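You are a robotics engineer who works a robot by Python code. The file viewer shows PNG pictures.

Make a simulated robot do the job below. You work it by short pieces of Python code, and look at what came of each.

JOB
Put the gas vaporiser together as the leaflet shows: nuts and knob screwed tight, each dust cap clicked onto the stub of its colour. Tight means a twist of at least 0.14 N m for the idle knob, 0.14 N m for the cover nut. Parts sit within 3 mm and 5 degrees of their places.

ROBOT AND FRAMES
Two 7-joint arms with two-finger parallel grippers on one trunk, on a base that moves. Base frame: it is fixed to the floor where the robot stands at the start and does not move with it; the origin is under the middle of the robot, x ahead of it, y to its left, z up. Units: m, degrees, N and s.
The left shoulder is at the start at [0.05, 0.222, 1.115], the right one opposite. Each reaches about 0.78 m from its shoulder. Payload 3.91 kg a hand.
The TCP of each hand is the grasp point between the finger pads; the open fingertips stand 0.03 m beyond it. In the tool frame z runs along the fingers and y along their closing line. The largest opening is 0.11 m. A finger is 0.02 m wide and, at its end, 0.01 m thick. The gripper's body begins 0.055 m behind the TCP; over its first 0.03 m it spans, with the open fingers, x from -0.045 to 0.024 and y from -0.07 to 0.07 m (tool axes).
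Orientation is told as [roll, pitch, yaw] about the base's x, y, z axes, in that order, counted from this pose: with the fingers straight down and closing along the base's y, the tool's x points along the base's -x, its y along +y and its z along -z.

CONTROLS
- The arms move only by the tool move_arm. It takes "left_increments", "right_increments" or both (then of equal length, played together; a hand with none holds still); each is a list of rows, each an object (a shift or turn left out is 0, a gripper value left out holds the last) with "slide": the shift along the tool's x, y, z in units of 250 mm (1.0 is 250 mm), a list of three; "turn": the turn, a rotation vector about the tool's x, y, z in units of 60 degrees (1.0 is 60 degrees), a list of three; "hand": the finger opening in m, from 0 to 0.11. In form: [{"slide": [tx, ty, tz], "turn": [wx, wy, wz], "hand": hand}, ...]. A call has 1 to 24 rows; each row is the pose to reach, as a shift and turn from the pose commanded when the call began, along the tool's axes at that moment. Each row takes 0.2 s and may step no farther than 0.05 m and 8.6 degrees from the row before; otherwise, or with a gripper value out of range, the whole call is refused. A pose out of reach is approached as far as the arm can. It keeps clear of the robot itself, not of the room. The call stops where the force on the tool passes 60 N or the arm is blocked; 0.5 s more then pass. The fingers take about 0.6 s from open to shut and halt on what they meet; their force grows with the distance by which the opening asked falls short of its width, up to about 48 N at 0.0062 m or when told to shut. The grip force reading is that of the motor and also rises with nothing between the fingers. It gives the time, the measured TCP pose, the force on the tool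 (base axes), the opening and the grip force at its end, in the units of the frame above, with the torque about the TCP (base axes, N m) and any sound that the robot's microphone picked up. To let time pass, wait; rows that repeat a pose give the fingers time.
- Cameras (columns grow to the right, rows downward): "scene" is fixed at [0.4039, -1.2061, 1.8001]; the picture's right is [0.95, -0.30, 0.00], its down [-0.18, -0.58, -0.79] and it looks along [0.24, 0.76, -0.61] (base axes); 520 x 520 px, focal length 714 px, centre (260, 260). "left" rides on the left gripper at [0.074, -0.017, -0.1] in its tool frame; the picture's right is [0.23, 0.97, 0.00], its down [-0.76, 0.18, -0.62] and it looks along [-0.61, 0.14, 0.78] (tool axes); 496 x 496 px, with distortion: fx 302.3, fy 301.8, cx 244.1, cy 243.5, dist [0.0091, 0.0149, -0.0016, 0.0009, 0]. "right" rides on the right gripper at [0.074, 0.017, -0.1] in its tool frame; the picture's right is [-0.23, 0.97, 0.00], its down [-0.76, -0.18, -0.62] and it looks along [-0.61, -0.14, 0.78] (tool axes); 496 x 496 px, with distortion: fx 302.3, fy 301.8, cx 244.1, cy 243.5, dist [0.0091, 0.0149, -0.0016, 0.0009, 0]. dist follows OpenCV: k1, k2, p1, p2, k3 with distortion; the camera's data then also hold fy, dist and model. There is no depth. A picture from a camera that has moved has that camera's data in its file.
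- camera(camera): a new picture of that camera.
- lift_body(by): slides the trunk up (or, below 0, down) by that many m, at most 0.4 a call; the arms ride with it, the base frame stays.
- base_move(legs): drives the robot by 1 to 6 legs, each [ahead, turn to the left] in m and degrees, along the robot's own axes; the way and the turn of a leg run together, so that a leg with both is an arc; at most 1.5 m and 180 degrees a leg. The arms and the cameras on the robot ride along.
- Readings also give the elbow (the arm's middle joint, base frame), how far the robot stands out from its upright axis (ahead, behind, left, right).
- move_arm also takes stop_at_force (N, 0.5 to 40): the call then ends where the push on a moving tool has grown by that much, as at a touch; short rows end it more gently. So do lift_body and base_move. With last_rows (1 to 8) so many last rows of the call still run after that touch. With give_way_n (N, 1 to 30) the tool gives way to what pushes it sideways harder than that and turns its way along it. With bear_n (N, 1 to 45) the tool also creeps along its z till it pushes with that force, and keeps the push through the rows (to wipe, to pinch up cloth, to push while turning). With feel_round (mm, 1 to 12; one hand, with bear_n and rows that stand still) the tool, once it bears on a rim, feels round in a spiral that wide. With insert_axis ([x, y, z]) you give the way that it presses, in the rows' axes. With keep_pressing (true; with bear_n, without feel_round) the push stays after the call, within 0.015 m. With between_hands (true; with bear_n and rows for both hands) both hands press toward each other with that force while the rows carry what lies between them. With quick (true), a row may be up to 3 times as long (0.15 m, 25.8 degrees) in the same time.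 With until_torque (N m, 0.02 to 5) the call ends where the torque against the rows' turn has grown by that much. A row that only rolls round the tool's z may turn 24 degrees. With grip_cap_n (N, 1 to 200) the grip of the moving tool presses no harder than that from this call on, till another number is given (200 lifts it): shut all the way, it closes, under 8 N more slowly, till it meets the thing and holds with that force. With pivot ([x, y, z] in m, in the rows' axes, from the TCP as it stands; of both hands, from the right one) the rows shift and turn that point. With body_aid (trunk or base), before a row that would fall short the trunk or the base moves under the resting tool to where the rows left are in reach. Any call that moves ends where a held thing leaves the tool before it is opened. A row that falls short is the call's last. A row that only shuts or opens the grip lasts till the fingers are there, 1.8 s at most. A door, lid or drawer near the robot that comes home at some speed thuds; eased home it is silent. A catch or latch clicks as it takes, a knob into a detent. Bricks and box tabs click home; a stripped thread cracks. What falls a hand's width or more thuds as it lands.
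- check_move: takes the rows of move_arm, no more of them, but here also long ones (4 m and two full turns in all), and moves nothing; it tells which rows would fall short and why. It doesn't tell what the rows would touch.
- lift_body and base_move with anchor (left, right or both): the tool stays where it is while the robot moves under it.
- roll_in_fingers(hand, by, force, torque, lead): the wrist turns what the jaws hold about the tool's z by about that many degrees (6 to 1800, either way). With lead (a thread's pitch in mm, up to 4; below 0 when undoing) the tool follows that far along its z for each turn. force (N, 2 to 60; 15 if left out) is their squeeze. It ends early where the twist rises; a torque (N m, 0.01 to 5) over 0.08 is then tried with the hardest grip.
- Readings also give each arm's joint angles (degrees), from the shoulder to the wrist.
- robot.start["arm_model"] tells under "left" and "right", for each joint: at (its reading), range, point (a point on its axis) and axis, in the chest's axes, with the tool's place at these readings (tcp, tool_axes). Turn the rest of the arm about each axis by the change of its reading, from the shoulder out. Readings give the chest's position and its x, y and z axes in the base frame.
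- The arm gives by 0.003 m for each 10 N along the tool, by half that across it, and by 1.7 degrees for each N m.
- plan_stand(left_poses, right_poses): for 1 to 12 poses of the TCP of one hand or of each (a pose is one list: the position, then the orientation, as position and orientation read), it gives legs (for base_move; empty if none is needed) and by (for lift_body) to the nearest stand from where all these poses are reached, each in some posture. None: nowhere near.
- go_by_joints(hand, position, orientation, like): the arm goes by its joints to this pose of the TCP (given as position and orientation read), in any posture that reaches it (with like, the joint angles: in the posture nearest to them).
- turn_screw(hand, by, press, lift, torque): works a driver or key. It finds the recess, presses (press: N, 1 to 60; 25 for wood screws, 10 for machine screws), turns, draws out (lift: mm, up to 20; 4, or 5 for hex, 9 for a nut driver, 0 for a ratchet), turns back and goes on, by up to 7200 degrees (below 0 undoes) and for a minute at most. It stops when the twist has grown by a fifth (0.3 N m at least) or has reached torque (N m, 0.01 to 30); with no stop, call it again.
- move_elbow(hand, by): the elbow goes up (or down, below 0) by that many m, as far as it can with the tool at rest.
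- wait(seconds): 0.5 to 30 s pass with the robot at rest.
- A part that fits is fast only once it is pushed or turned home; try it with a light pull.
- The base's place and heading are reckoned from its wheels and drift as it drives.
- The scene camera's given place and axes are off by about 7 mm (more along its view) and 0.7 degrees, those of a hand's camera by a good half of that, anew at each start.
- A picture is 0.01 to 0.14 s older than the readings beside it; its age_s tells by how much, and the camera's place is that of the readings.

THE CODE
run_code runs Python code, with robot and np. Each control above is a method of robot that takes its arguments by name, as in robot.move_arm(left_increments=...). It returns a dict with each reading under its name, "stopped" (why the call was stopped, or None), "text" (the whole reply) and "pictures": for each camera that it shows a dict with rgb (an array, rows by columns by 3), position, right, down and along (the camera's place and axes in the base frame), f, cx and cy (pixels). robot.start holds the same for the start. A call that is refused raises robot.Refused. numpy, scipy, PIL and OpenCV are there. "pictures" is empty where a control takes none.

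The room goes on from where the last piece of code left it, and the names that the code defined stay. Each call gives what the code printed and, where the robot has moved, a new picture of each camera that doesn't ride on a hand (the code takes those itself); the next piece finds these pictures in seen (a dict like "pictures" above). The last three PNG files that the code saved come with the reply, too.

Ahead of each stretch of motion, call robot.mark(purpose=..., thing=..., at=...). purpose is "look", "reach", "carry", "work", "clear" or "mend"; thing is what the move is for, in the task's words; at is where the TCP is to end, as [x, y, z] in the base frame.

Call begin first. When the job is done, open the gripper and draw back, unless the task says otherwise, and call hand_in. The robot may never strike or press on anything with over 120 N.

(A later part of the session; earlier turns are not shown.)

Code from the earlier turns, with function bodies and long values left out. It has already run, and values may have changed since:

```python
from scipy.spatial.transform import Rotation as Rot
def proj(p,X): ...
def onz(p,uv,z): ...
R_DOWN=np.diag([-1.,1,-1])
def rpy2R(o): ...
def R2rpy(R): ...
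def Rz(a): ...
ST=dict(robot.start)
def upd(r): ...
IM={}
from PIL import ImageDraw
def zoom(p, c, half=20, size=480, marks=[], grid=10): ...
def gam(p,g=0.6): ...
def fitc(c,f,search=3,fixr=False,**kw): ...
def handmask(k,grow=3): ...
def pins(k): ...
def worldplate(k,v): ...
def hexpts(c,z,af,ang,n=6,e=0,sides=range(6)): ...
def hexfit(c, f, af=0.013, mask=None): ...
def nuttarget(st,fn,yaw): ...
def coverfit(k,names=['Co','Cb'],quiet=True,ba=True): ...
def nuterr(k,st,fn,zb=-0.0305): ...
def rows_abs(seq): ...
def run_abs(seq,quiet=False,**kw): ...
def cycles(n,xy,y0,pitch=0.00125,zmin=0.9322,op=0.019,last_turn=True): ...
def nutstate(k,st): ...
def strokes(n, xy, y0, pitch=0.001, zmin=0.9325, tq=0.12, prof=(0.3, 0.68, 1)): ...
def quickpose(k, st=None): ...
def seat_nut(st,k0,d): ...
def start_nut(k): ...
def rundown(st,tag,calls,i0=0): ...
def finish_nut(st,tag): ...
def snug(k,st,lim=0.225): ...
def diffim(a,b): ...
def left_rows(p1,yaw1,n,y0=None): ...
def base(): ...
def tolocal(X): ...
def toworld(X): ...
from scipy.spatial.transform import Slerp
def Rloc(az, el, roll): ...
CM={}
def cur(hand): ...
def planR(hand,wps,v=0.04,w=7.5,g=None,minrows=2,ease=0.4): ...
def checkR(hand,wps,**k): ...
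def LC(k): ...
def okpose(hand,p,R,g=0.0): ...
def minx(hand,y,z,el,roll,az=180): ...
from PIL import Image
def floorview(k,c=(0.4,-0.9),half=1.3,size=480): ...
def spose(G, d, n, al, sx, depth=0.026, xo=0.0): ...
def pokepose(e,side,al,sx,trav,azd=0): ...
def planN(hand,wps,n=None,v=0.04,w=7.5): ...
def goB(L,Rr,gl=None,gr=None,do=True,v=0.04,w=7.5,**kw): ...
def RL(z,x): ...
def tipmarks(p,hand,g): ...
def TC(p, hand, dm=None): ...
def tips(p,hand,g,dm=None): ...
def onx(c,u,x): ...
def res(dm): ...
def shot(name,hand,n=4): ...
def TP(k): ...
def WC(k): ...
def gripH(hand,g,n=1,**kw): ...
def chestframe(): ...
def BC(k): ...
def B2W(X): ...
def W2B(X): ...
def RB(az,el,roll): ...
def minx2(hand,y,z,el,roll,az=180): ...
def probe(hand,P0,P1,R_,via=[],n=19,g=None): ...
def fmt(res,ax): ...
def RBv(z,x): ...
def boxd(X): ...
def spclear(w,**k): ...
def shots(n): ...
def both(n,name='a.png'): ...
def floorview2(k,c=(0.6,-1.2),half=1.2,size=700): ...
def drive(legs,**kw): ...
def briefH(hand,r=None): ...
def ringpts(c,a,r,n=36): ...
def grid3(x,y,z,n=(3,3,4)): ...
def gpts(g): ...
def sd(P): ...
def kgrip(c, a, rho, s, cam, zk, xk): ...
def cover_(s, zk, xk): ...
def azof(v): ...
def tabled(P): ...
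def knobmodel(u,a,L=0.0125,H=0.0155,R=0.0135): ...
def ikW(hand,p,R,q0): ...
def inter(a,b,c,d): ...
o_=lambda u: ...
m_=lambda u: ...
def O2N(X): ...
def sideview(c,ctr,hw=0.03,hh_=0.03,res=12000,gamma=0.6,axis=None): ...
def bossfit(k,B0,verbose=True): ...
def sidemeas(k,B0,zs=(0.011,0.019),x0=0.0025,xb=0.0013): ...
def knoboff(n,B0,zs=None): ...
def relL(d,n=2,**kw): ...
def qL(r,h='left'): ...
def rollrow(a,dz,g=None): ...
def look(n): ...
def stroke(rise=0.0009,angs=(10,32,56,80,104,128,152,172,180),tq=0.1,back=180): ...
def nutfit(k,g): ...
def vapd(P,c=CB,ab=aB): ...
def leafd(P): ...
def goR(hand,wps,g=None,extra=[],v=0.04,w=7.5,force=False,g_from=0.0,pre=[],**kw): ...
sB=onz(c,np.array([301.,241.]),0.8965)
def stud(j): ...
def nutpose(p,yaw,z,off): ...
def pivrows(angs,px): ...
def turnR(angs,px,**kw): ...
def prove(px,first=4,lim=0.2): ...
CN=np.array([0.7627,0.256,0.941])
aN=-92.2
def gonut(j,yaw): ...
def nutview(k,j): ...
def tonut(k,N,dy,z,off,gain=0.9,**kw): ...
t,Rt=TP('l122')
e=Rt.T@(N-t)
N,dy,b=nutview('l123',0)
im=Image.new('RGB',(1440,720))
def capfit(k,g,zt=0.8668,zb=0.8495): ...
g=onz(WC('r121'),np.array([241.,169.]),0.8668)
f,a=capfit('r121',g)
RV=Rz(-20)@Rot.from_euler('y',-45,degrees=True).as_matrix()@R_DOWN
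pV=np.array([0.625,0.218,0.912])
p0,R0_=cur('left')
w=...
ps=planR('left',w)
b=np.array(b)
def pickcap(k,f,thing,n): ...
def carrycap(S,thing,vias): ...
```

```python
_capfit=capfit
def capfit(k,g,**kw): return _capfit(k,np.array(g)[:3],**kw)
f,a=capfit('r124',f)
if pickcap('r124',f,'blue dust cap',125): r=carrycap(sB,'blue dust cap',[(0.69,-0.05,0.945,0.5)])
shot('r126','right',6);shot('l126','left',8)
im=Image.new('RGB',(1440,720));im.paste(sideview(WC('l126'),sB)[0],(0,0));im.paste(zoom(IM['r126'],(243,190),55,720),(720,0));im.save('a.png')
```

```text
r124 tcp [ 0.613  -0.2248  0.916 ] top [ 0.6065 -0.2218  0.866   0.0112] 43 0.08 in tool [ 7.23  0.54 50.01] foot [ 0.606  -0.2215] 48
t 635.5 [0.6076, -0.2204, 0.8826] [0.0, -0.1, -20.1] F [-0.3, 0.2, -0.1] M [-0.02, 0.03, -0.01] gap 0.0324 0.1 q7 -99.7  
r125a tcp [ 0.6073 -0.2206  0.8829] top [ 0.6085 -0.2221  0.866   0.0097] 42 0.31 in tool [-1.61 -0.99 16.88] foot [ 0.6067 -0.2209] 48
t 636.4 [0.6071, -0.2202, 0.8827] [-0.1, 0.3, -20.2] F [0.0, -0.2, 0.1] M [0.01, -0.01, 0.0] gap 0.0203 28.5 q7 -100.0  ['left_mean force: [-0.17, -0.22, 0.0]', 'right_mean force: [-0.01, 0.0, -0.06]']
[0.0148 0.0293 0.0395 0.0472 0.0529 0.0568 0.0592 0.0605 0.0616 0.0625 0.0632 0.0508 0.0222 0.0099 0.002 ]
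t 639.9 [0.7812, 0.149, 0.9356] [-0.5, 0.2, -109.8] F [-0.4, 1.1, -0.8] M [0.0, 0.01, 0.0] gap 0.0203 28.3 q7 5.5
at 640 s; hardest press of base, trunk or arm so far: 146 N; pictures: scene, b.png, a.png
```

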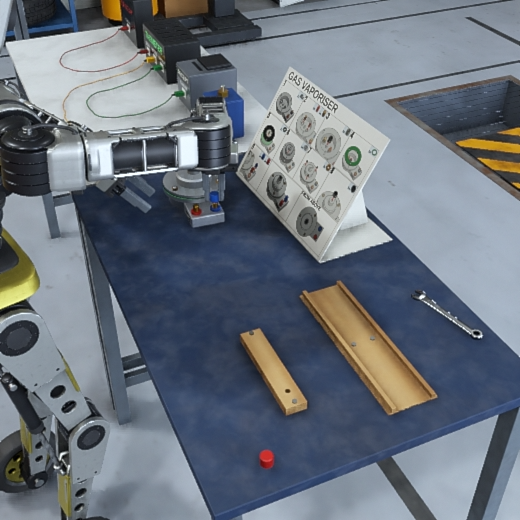

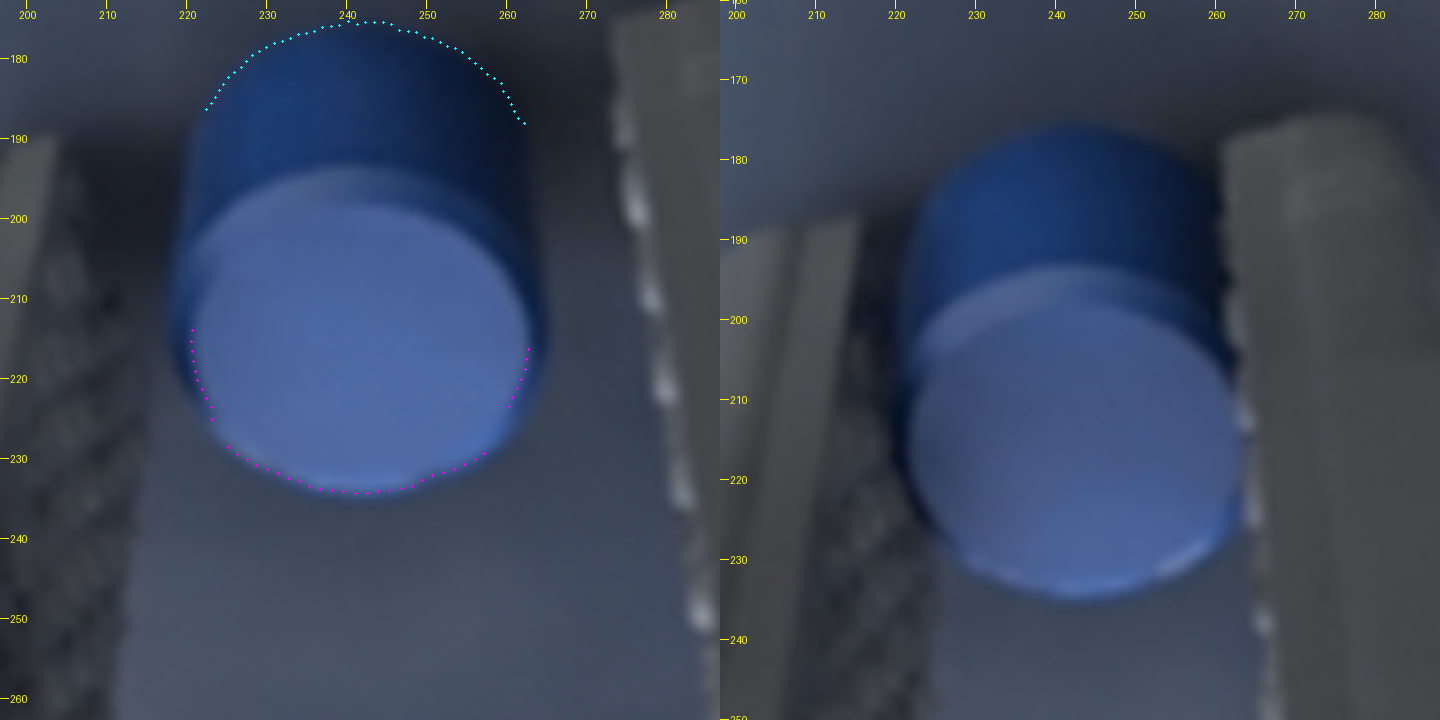

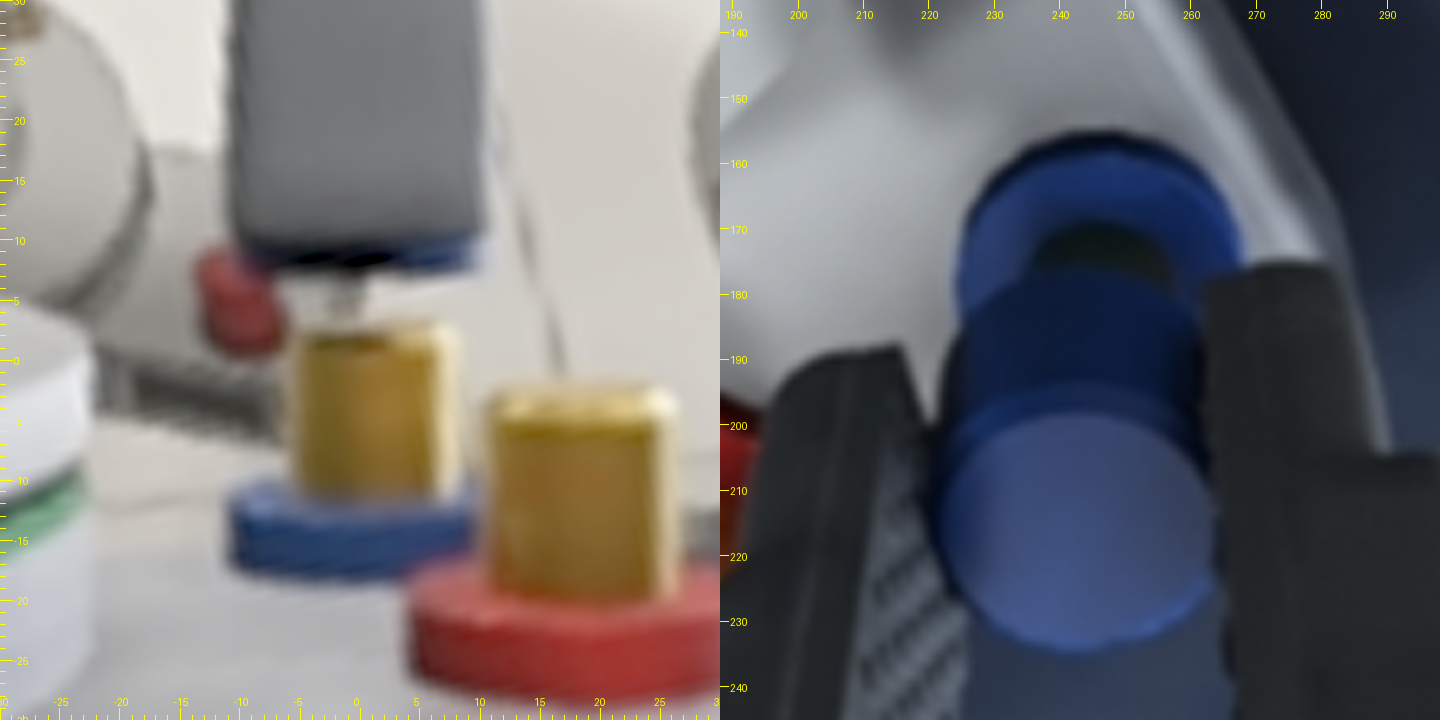

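```python
def edge1(arr,z0,z1,x,w=0.0018):
    xs=np.linspace(-.03,.03,720);row=lambda z:int((0.03-z)*12000)
    pr=arr[row(z1):row(z0)].mean(0);g=np.linalg.norm(np.gradient(pr,axis=0),axis=1);m=abs(xs-x)<w;i=np.argmax(g*m);m=abs(xs-xs[i])<0.0012;return (xs*g**2*m).sum()/(g**2*m).sum()
def capoff(n,S,xstub,xf,new=True):
    kr,kl='r%s'%n,'l%s'%n
    if new: shot(kr,'right',6);shot(kl,'left',8)
    c=WC(kr);t,Rt=TP(kr);a0=azof(S-c['position'])
    f,U,e=fitc(c,[S[0],S[1],0.8785,0.0128],search=4,mask=handmask(kr,0),arc=(a0+105,a0+255));st=Rt.T@(f[:3]-t)
    cT=TC(IM[kr],'right');g,U2,e2=fitc(cT,[0,0,0.0135,0.0092],search=3,arc=(-80,80))
    im_,arr,eL=sideview(WC(kl),S);zf=t[2]-0.03-S[2];fe=[edge1(arr,zf+0.004,zf+0.014,xf+s*0.0108,0.0025) for s in(-1,1)]
    print('tcp',t,R2rpy(Rt).round(1),'collar',f,len(U),'in tool',(st*1000).round(2),'cap top in tool',(g*1000).round(2),'finger edges',np.round(fe,4),'c %.2f'%(np.mean(fe)*1000))
    v=np.linalg.solve(np.array([Rt[:2,1],eL[:2]]),[st[1]-g[1],xstub-np.mean(fe)]);print('shift mm',(v*1000).round(2))
    im=Image.new('RGB',(1440,720));im.paste(im_,(0,0));im.paste(zoom(gam(IM[kr],0.8),(243,195),50,720,marks=[U,U2]),(720,0));im.save('a.png');return np.r_[v,0],arr
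v,arr=capoff(126,sB,0.0012,-0.0003,new=False)
print([edge1(arr,-0.009,-0.002,x) for x in(-0.0056,0.0085)],edge1(arr,-0.016,-0.013,-0.0112),edge1(arr,0.008,0.0095,0.0102))
```

```text
tcp [0.7811 0.1489 0.9354] [  -0.5    0.2 -109.8] collar [0.7822 0.1484 0.8785 0.0122] 48 in tool [-0.37  1.61 56.87] cap top in tool [ 1.    0.22 13.5   9.48] finger edges [-0.0114  0.0103] c -0.54
shift mm [ 0.72 -2.11]
[np.float64(-0.005054773907666918), np.float64(0.006520351691877342)] -0.011208993843861242 0.009532538559680332
at 640 s; hardest press of base, trunk or arm so far: 146 N; pictures: a.png
```

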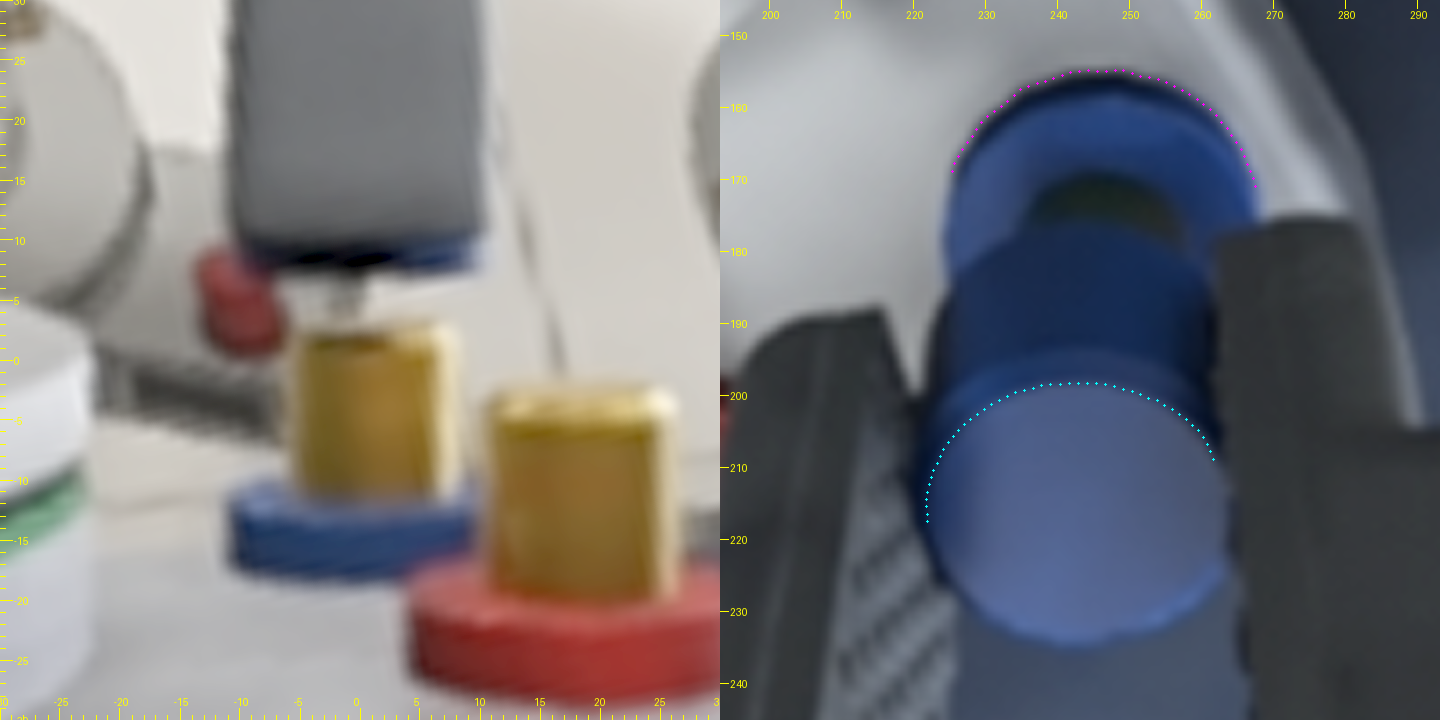

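```python
def relR(d,n=2,first=None,**kw):
    R0_=rpy2R(ST['right_orientation']);d=np.array(d,float);P=[d*(i+1)/n for i in range(n)]
    if first is not None: P=[q+np.array(first) for q in P]
    r=upd(robot.move_arm(right_increments=[{'slide':list(map(float,R0_.T@q/0.25))} for q in P],**kw));CM.pop('right',None);qL(r,'right');return r
eL=Rz(-110)@[1,0,0]
r=relR((v+eL*0.0004)*0.9+[0,0,-0.004])
v,arr=capoff(127,sB,0.00125+0.0004,0.0014)
```

```text
t 640.7 [0.7818, 0.1482, 0.9322] [-0.5, 0.2, -109.7] F [0.0, -0.1, 0.0] M [-0.01, 0.04, 0.03] gap 0.0203 28.5 q7 5.1  
tcp [0.7821 0.1472 0.932 ] [  -0.4    0.2 -109.7] collar [0.7822 0.1488 0.8785 0.0123] 48 in tool [ 1.36 -0.07 53.49] cap top in tool [ 1.    0.21 13.5   9.48] finger edges [-0.0111  0.0122] c 0.56
shift mm [-0.63 -0.93]
at 641 s; hardest press of base, trunk or arm so far: 146 N; pictures: scene, a.png
```

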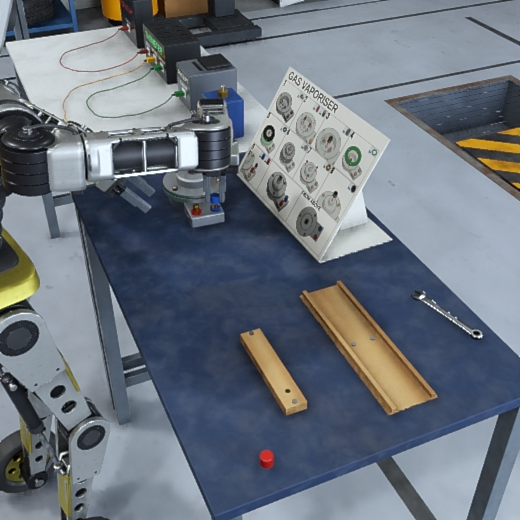

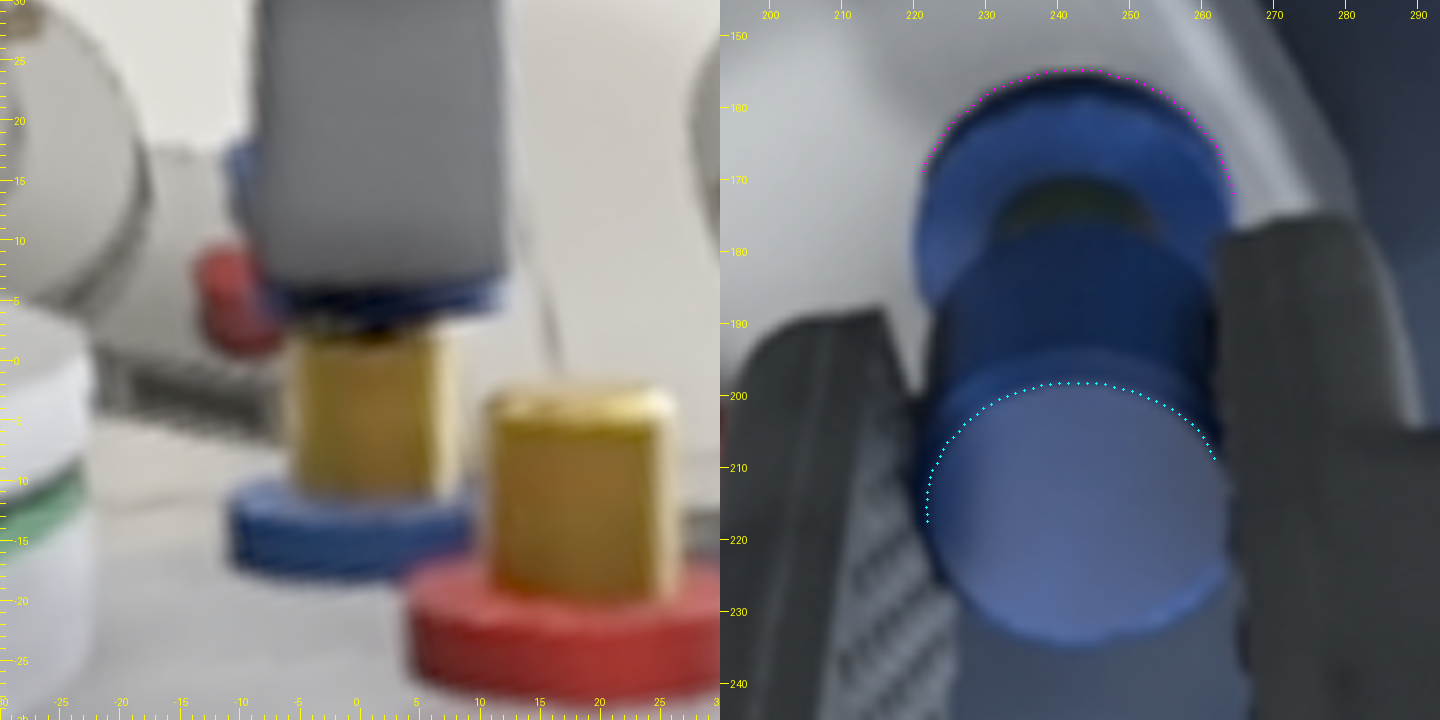

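```python
t,Rt=TP('r127')
robot.mark(purpose='work',thing='blue dust cap',at=list(map(float,np.r_[sB[:2],0.916])))
r=relR([0,0,-0.016],n=12,first=eL*0.0002+Rt[:,1]*-0.0002,stop_at_force=3)
print(r['text'][-300:] if 'heard' in r['text'] else 'nothing heard')
v,arr=capoff(128,sB,0.00165,0.0014)
```

```text
t 642.1 [0.7816, 0.148, 0.9303] [-0.5, 0.2, -109.7] F [-0.4, 0.9, 0.9] M [0.04, -0.02, -0.05] gap 0.0203 28.3 q7 5.3 stopped in row 4 (right hand): the force on the tool changed by as much as was asked; the  
nothing heard
tcp [0.7812 0.1474 0.9304] [  -0.5    0.2 -109.7] collar [0.7817 0.1489 0.8785 0.0123] 48 in tool [ 1.4   0.48 51.89] cap top in tool [ 0.98  0.22 13.5   9.48] finger edges [-0.0111  0.0124] c 0.61
shift mm [-0.1  -1.07]
at 642 s; hardest press of base, trunk or arm so far: 146 N; pictures: scene, a.png
```

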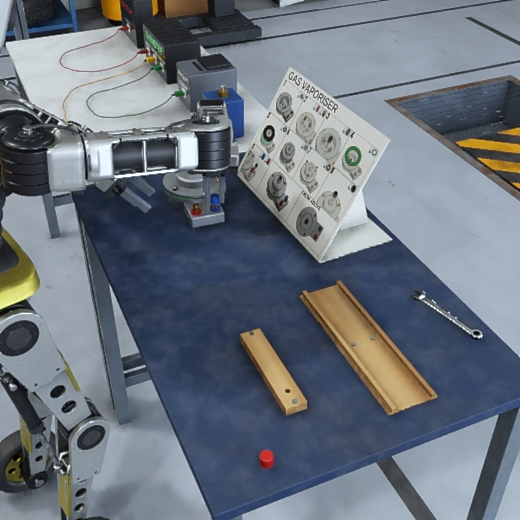

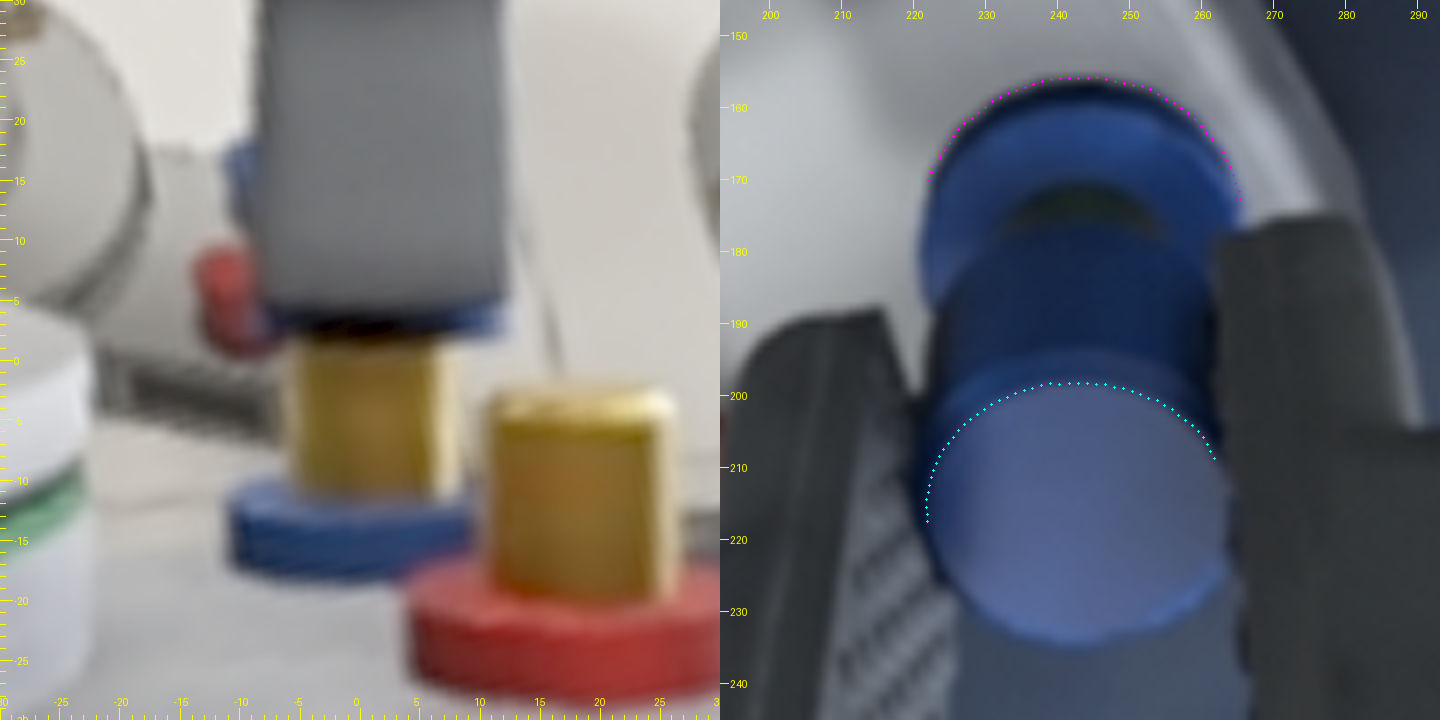

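```python
shot('l128','left',16);shot('r128','right',12)
def prof(k,z0,z1):
    c=WC('l128');c=dict(c);c['rgb']=IM[k]['rgb'];im_,arr,e=sideview(c,sB);row=lambda z:int((0.03-z)*12000);return arr[row(z1):row(z0)].mean(0),e,im_
xs=np.linspace(-30,30,720)
def plot(ps,name):
    im=Image.new('RGB',(1440,300*len(ps)),(255,255,255));d=ImageDraw.Draw(im)
    for j,(lab,p) in enumerate(ps):
        for m in range(-15,16):
            x=(m+15)*48;d.line([x,300*j,x,300*j+299],fill=(225,225,225) if m%5 else (170,170,170));d.text((x+2,300*j+285),str(m),fill=(0,0,0))
        for q,wd in p:
            for ch,col in enumerate([(255,0,0),(0,160,0),(0,0,255)]): d.line([((x+15)*48,300*j+280-v) for x,v in zip(xs,q[:,ch])],fill=col,width=wd)
        d.text((5,300*j+3),lab,fill=(0,0,0))
    im.save(name)
print(azof(prof('l128',0,0.001)[1]))
plot([('stub',[(prof('l128',-0.003,-0.0005)[0],2)]),('cap rim now / background',[(prof('l128',0.0028,0.004)[0],2),(prof('l124',0.0028,0.004)[0],1)]),('finger',[(prof('l128',0.020,0.026)[0],2),(prof('l124',0.020,0.026)[0],1)]),('collar',[(prof('l128',-0.0145,-0.012)[0],2)])],'a.png')
cT=TC(IM['r128'],'right');res_={}
for nm,f0,fx in [('cap foot',[0,0,0.0323,0.0105],True),('stub foot',[0.001,0,0.0463,0.007],True),('collar foot',[0.001,0,0.051,0.0128],False),('collar top',[0.001,0,0.0463,0.012],False)]:
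    f,U,e=fitc(cT,f0,search=2.5,fixr=fx,arc=(-50,50) if nm=='stub foot' else (-70,70),thr=1.5);res_[nm]=U;print(nm,(f*1000).round(2),len(U),round(e,2))
f,U,e=fitc(cT,[0,0,0.0143,0.0095],search=2,arc=(-80,80));print('cap top near',(f*1000).round(2));res_['t']=U
f,U,e=fitc(cT,f,search=1.5,arc=(110,250));print('cap top far',(f*1000).round(2));res_['t']=np.r_[res_['t'],U]
zoom(gam(IM['r128'],0.6),(243,195),45,900,marks=list(res_.values())).save('b.png')
```

```text
-109.77489449851448
cap foot [ 1.43  0.26 32.3  10.5 ] 42 0.25
stub foot [ 1.28  0.39 46.3   7.  ] 47 0.12
collar foot [ 1.89  0.58 51.   12.15] 48 0.1
collar top [ 1.58  0.57 46.3  12.39] 34 0.14
cap top near [ 0.47  0.09 14.3   9.54]
cap top far [ 0.4   0.48 14.3   9.98]
at 642 s; hardest press of base, trunk or arm so far: 146 N; pictures: a.png, b.png
```

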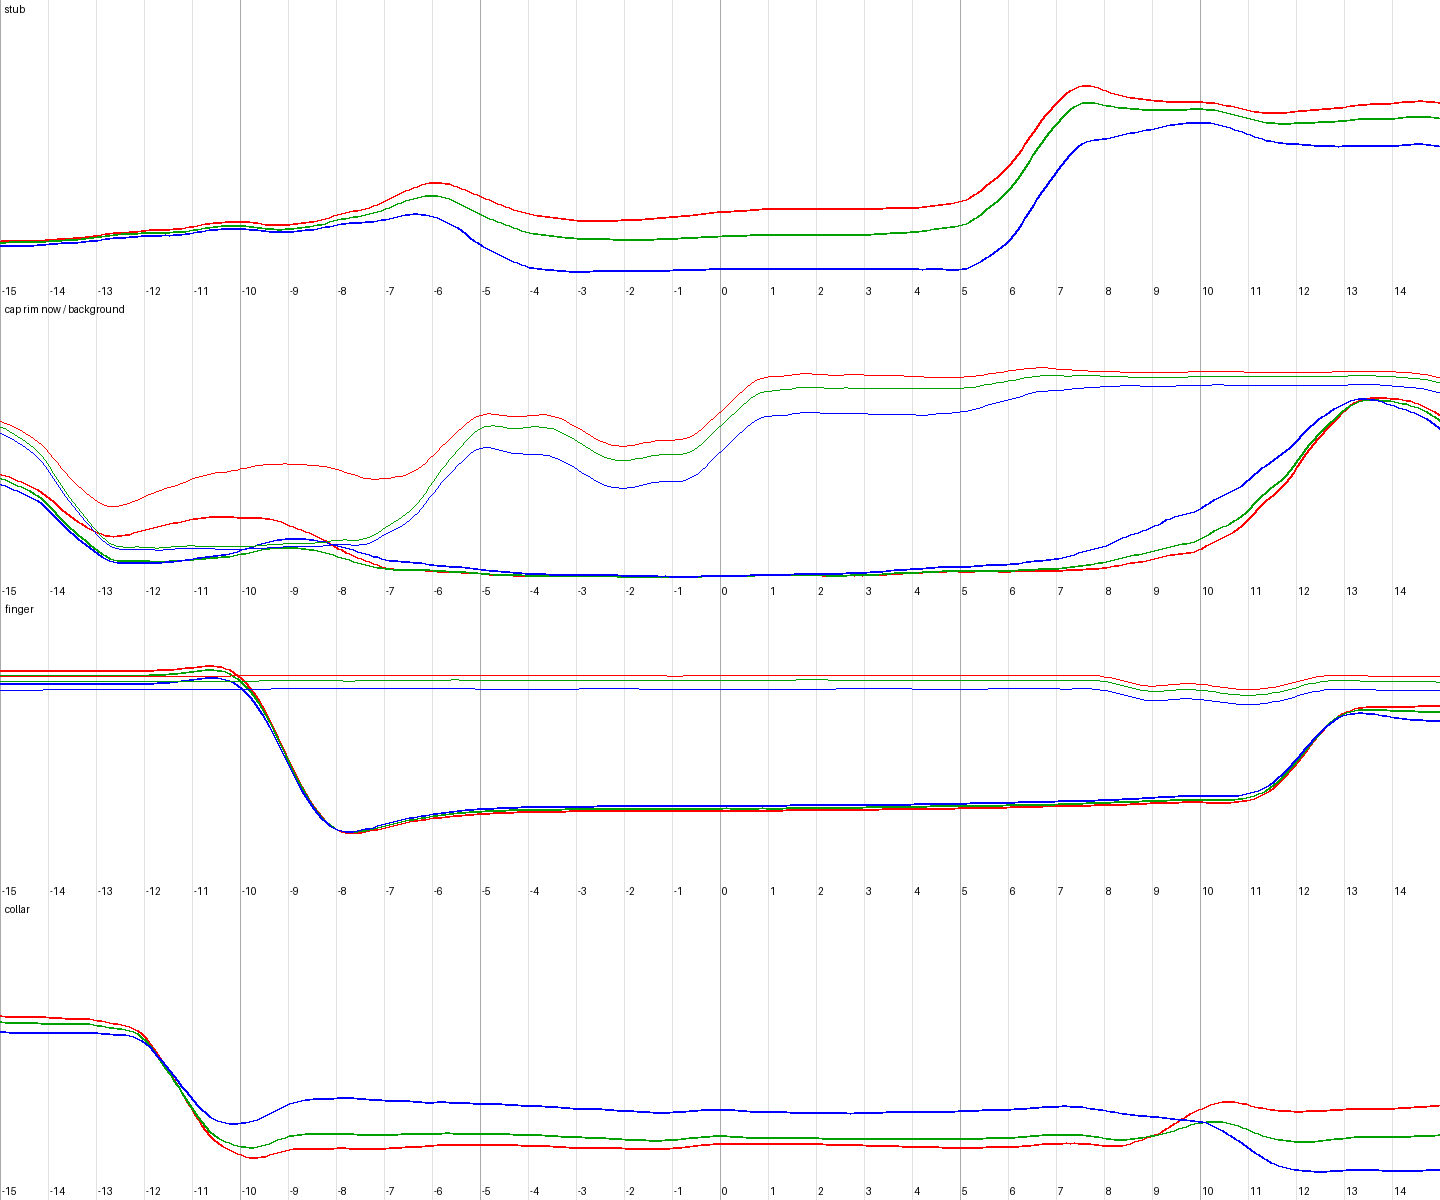

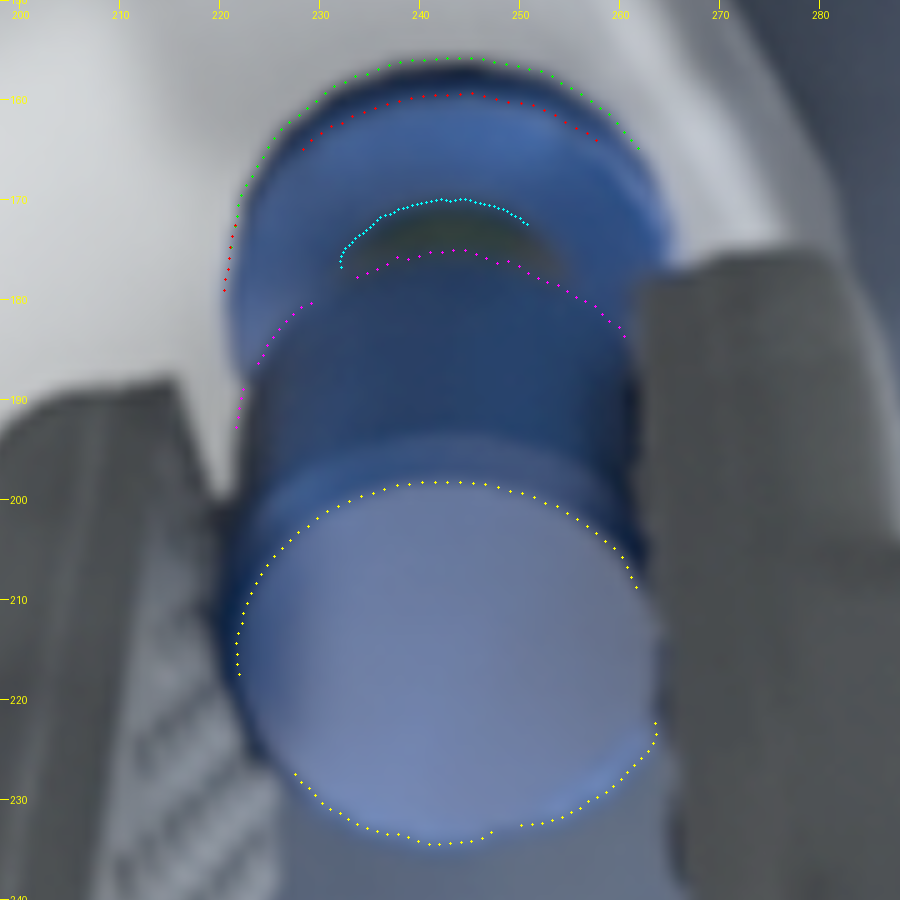

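```python
def capoff(n,S,xstub,xf,new=True):
    kr,kl='r%s'%n,'l%s'%n
    if new: shot(kr,'right',8);shot(kl,'left',10)
    t,Rt=TP(kr);cT=TC(IM[kr],'right');st=Rt.T@(np.r_[S[:2],0.8795]-t)
    f,U,e=fitc(cT,[*st,0.0122],search=4,arc=(-70,70))
    g,U2,e2=fitc(cT,[0,0,CAPZ-0.018,0.0095],search=3,arc=(-80,80))
    c=dict(WC('l128'));c['rgb']=IM[kl]['rgb'];im_,arr,eL=sideview(c,S);fe=[edge1(arr,0.021,0.028,xf+s*0.0108,0.0025) for s in(-1,1)]
    print('tcp',t,R2rpy(Rt).round(1),'collar in tool',(f*1000).round(2),len(U),'cap top',(g*1000).round(2),'finger edges',np.round(fe,4),'c %.2f'%(np.mean(fe)*1000))
    v=np.linalg.solve(np.array([Rt[:2,1],eL[:2]]),[f[1]-0.00022,xstub-np.mean(fe)]);print('shift mm',(v*1000).round(2))
    im=Image.new('RGB',(1440,720));im.paste(im_,(0,0));im.paste(zoom(gam(IM[kr],0.8),(243,195),50,720,marks=[U,U2]),(720,0));im.save('a.png');return np.r_[v,0],arr
CAPZ=0.0323
t,Rt=TP('r128')
r=relR(Rt[:,0]*0.00045+Rt[:,1]*0.0003+[0,0,0.0002],n=1)
v,arr=capoff(129,sB,0.00115,0.0012)
if np.linalg.norm(v)<0.00035:
    r=relR([0,0,-0.014],n=12,first=v*0.5,stop_at_force=3)
    v,arr=capoff(130,sB,0.00115,0.0012)
```

```text
t 642.4 [0.7816, 0.1481, 0.9304] [-0.5, 0.2, -109.7] F [0.8, -0.1, 0.6] M [-0.01, 0.01, -0.03] gap 0.0203 28.4 q7 5.3  
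tcp [0.7812 0.1475 0.9304] [  -0.5    0.2 -109.7] collar in tool [ 1.91  0.62 50.96 12.15] 48 cap top [ 0.5   0.1  14.3   9.53] finger edges [-0.0091  0.0121] c 1.49
shift mm [0.49 0.19]
at 642 s; hardest press of base, trunk or arm so far: 146 N; pictures: scene, a.png
```

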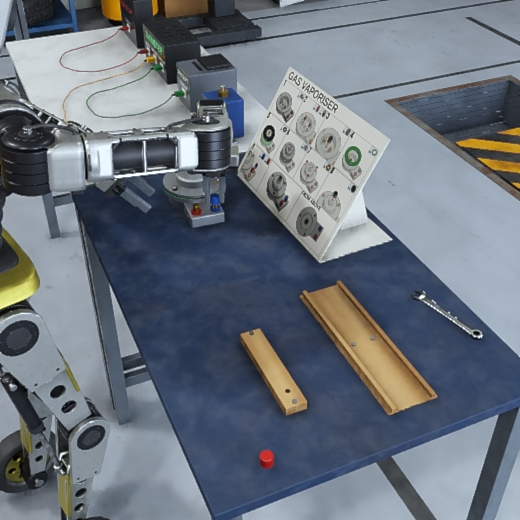

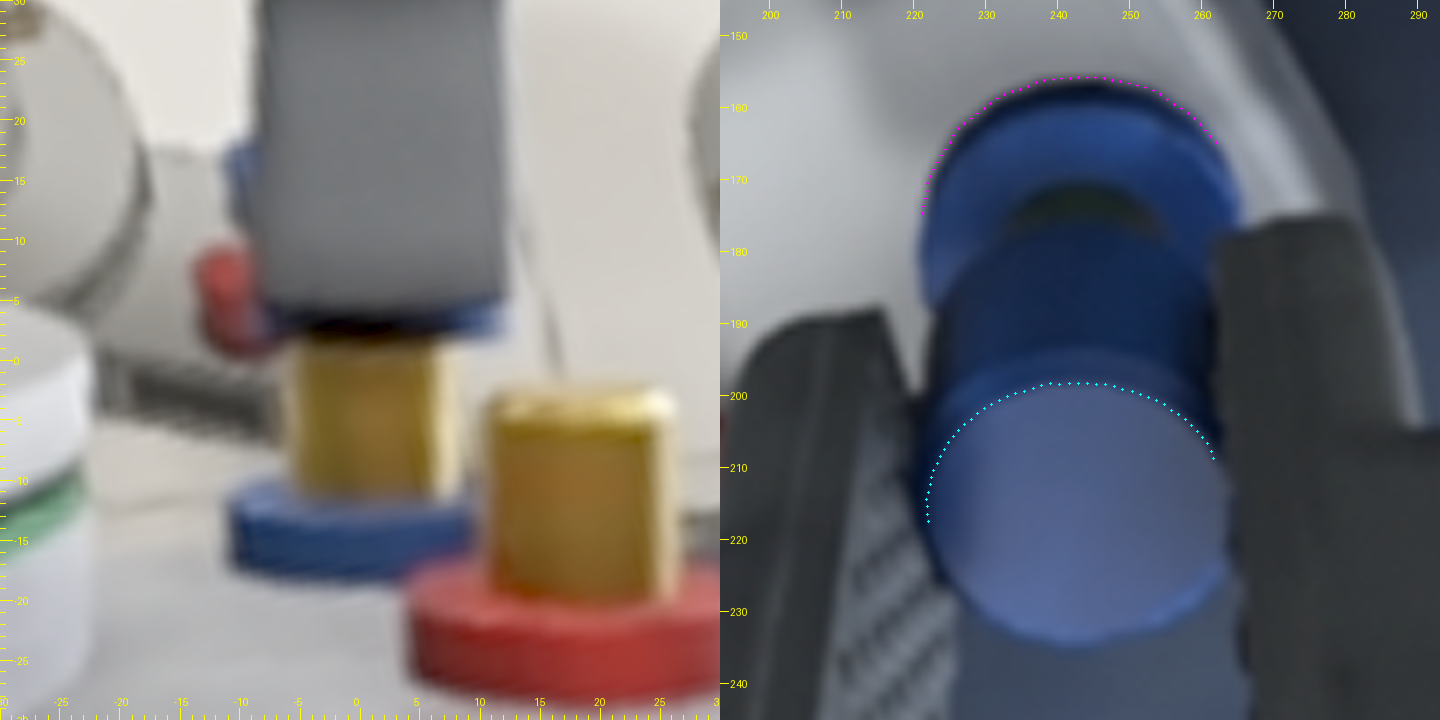

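```python
r=relR(v*0.8+[0,0,0.0006],n=2)
v,arr=capoff(130,sB,0.00115,0.0012)
if np.linalg.norm(v)<0.00035:
    r=relR([0,0,-0.015],n=12,first=v*0.5,stop_at_force=3)
    v,arr=capoff(131,sB,0.00115,0.0012)
```

```text
t 643.2 [0.7838, 0.1467, 0.9311] [-0.5, 0.2, -109.8] F [0.0, 0.4, -0.5] M [0.03, -0.01, -0.02] gap 0.0203 28.7 q7 5.0  
tcp [0.7836 0.1472 0.9306] [  -0.5    0.2 -109.8] collar in tool [ 1.51 -0.44 51.09 12.03] 48 cap top [ 0.48  0.09 14.3   9.55] finger edges [-0.0099  0.0111] c 0.59
shift mm [-0.81 -0.3 ]
at 643 s; hardest press of base, trunk or arm so far: 146 N; pictures: scene, a.png
```

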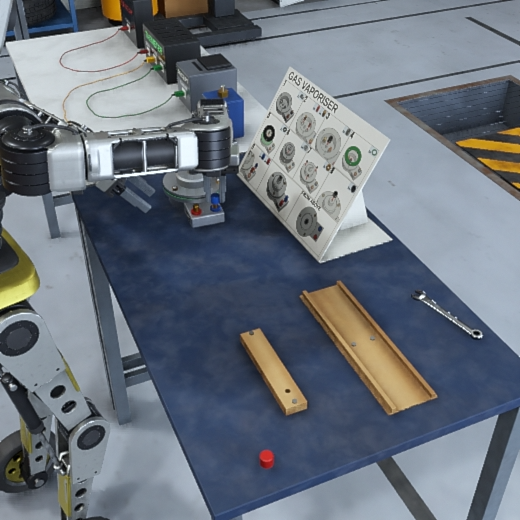

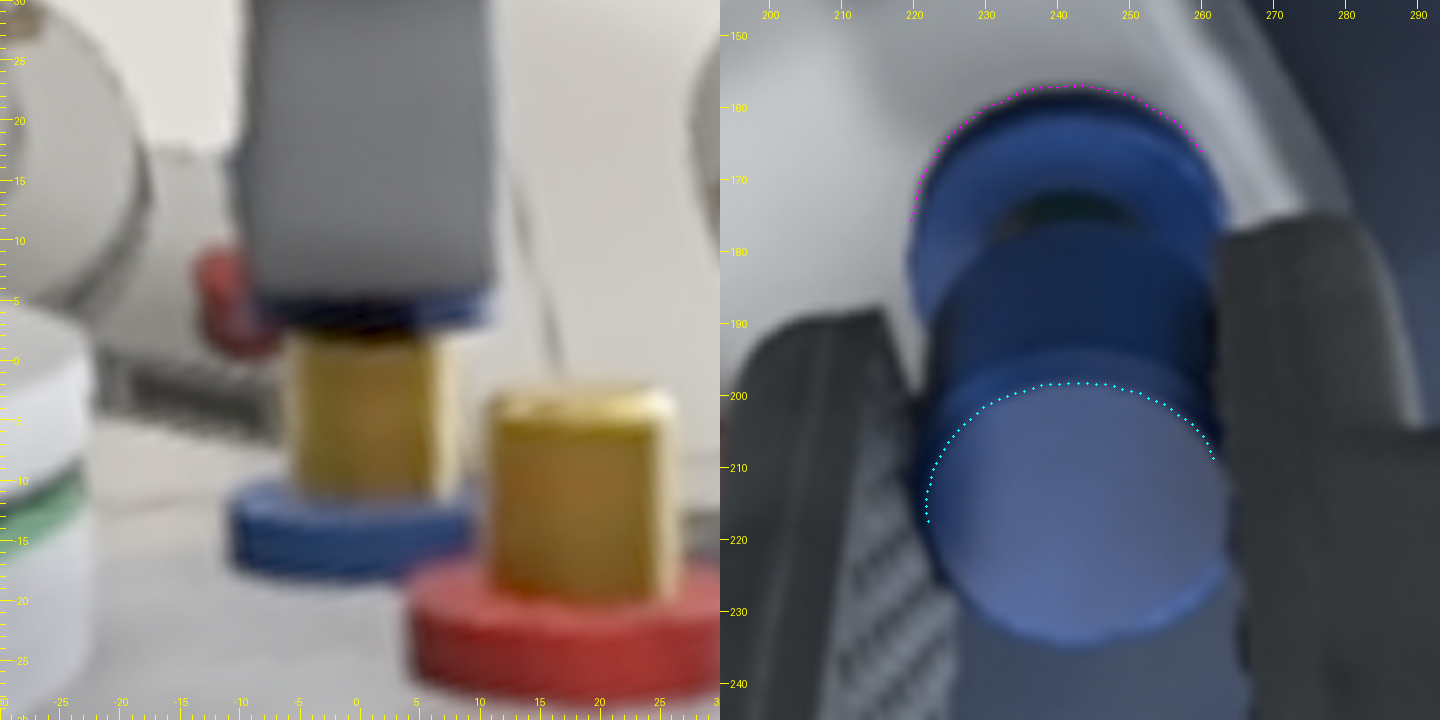

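```python
r=relR(v*0.6+[0,0,-0.0004],n=2)
v,arr=capoff(131,sB,0.00115,0.0012)
if np.linalg.norm(v)<0.0004:
    r=relR([0,0,-0.015],n=12,first=v*0.4,stop_at_force=3)
    v,arr=capoff(132,sB,0.00115,0.0012)
```

```text
t 644.1 [0.7816, 0.1476, 0.9316] [-0.5, 0.2, -109.7] F [0.9, -0.3, 0.4] M [0.02, -0.01, 0.0] gap 0.0203 27.9 q7 5.1  
tcp [0.7815 0.1474 0.9303] [  -0.5    0.2 -109.8] collar in tool [ 1.97  0.06 50.81 12.12] 48 cap top [ 0.48  0.08 14.3   9.54] finger edges [-0.0091  0.012 ] c 1.48
shift mm [-0.04  0.36]
t 647.0 [0.781, 0.1476, 0.9185] [-0.5, 0.2, -109.7] F [-1.4, -0.4, 0.3] M [0.02, 0.0, -0.02] gap 0.0203 28.4 q7 4.9 stopped in row 12 (right hand): the force on the tool changed by as much as was asked; the 
tcp [0.7813 0.1475 0.9185] [  -0.4    0.2 -109.7] collar in tool [ 1.63  0.5  39.03 12.01] 48 cap top [ 0.5   0.09 14.3   9.54] finger edges [-0.01    0.0124] c 1.18
shift mm [ 0.27 -0.06]
at 647 s; hardest press of base, trunk or arm so far: 146 N; pictures: scene, a.png
```

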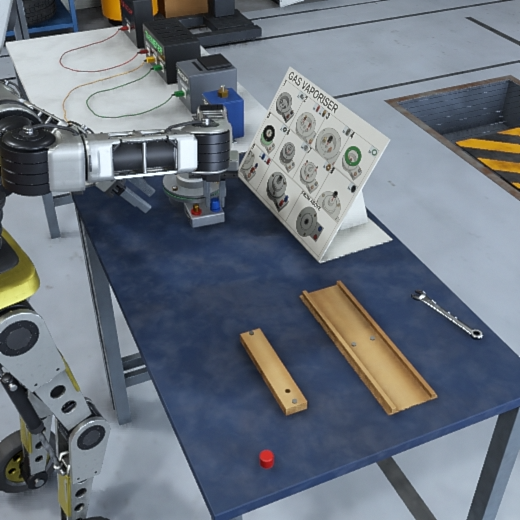

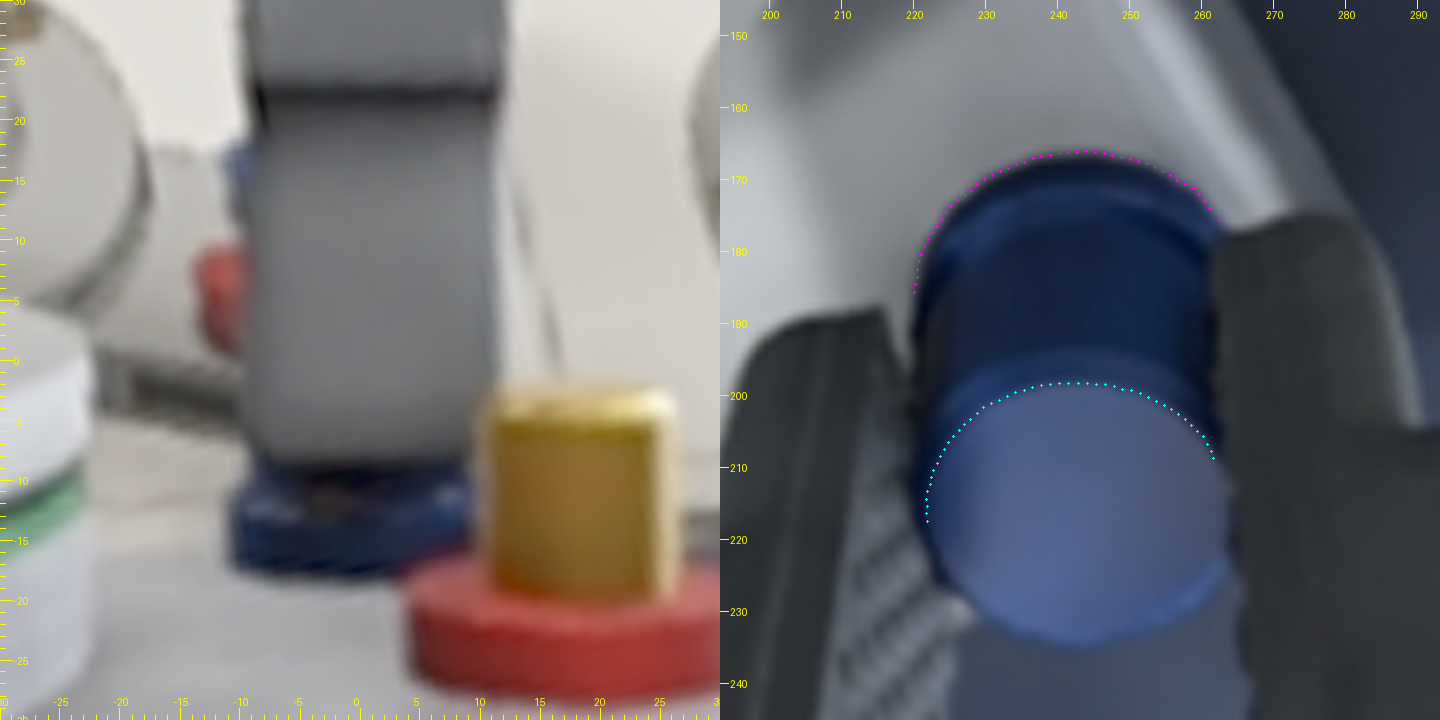

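```python
r=relR([0,0,-0.010],n=10,stop_at_force=22)
v,arr=capoff(133,sB,0.00115,0.0012)
```

```text
t 649.2 [0.7814, 0.148, 0.9173] [-0.1, 0.2, -109.9] F [-1.3, -2.5, 17.3] M [-0.02, 0.03, 0.02] gap 0.0203 28.4 q7 4.8  ['heard: snap']
tcp [0.7815 0.1479 0.9168] [  -0.1    0.2 -109.8] collar in tool [ 1.4   0.36 37.34 12.09] 48 cap top [ 0.49  0.1  14.3   9.53] finger edges [-0.0111  0.0115] c 0.19
shift mm [-0.2  -0.95]
at 649 s; hardest press of base, trunk or arm so far: 146 N; pictures: scene, a.png
```

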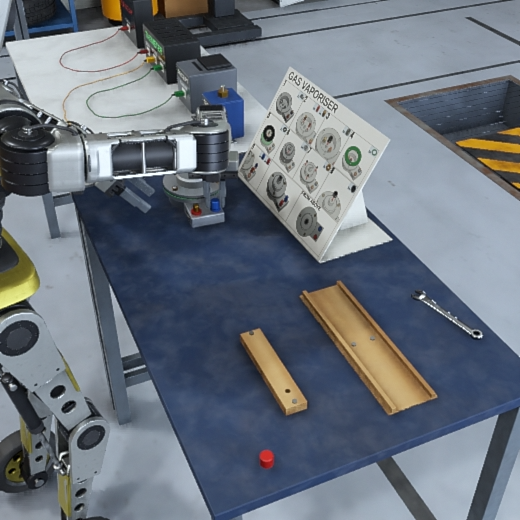

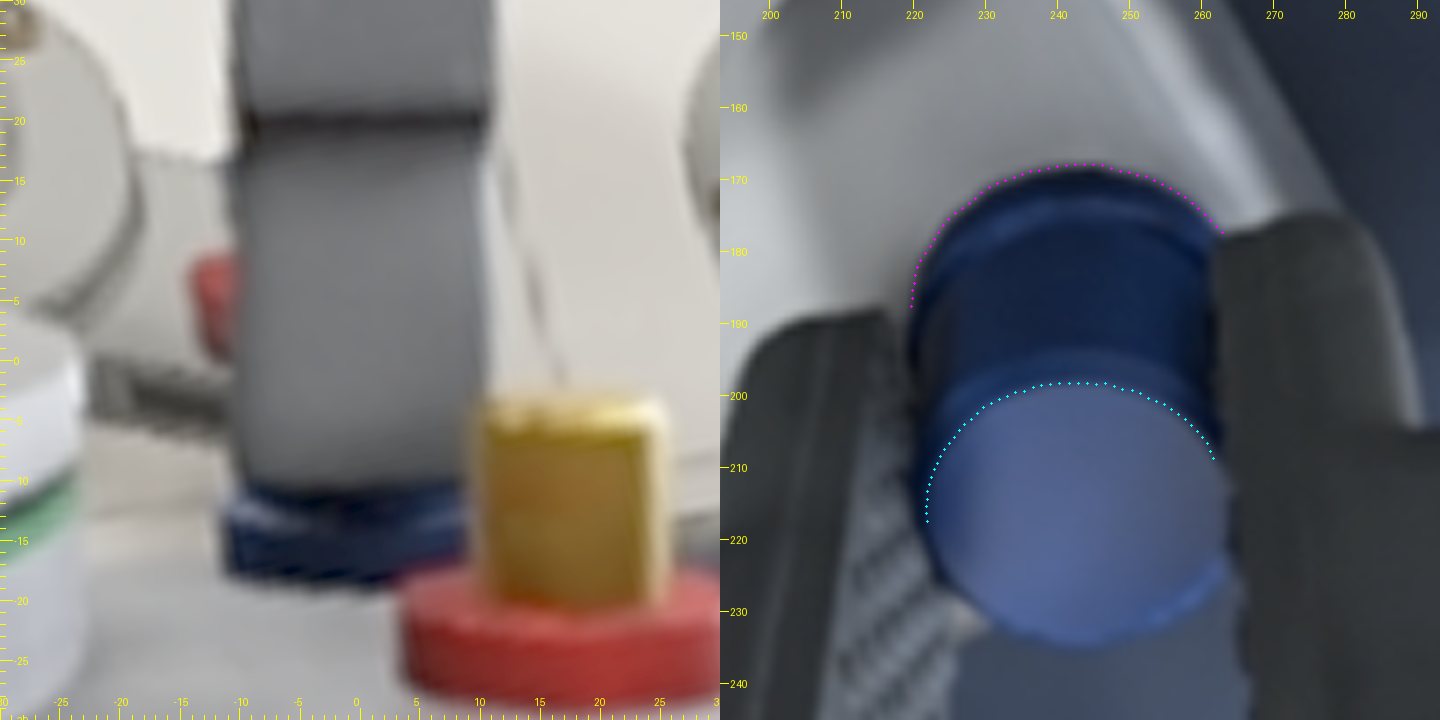

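```python
def pulltest():
    z0=ST['right_position'][2]
    r=relR([0,0,ST['right_wrist_force'][2]/2500+0.0014],n=4)
    for i in range(3):
        if ST['right_wrist_force'][2]<=-2.3 or ST['right_position'][2]-z0>0.003: break
        r=relR([0,0,0.0011],n=2)
pulltest()
v,arr=capoff(134,sB,0.00115,0.0012)
```

```text
t 650.3 [0.7815, 0.148, 0.9173] [-0.2, 0.0, -109.8] F [-0.6, -0.8, 1.3] M [0.05, -0.07, 0.02] gap 0.0203 28.4 q7 4.9  
t 650.8 [0.7815, 0.148, 0.9173] [-0.2, -0.1, -109.8] F [0.0, 0.8, 0.7] M [0.03, -0.05, 0.01] gap 0.0203 28.1 q7 4.9  
t 651.3 [0.7815, 0.148, 0.9173] [-0.2, -0.1, -109.8] F [0.7, 0.8, -2.5] M [0.06, -0.04, 0.0] gap 0.0203 28.1 q7 5.0  
tcp [0.7813 0.1479 0.9169] [  -0.2   -0.1 -109.7] collar in tool [ 1.49  0.37 37.44 12.06] 48 cap top [ 0.5   0.09 14.3   9.52] finger edges [-0.0104  0.0121] c 0.86
shift mm [ 0.04 -0.33]
at 651 s; hardest press of base, trunk or arm so far: 146 N; pictures: scene, a.png
```

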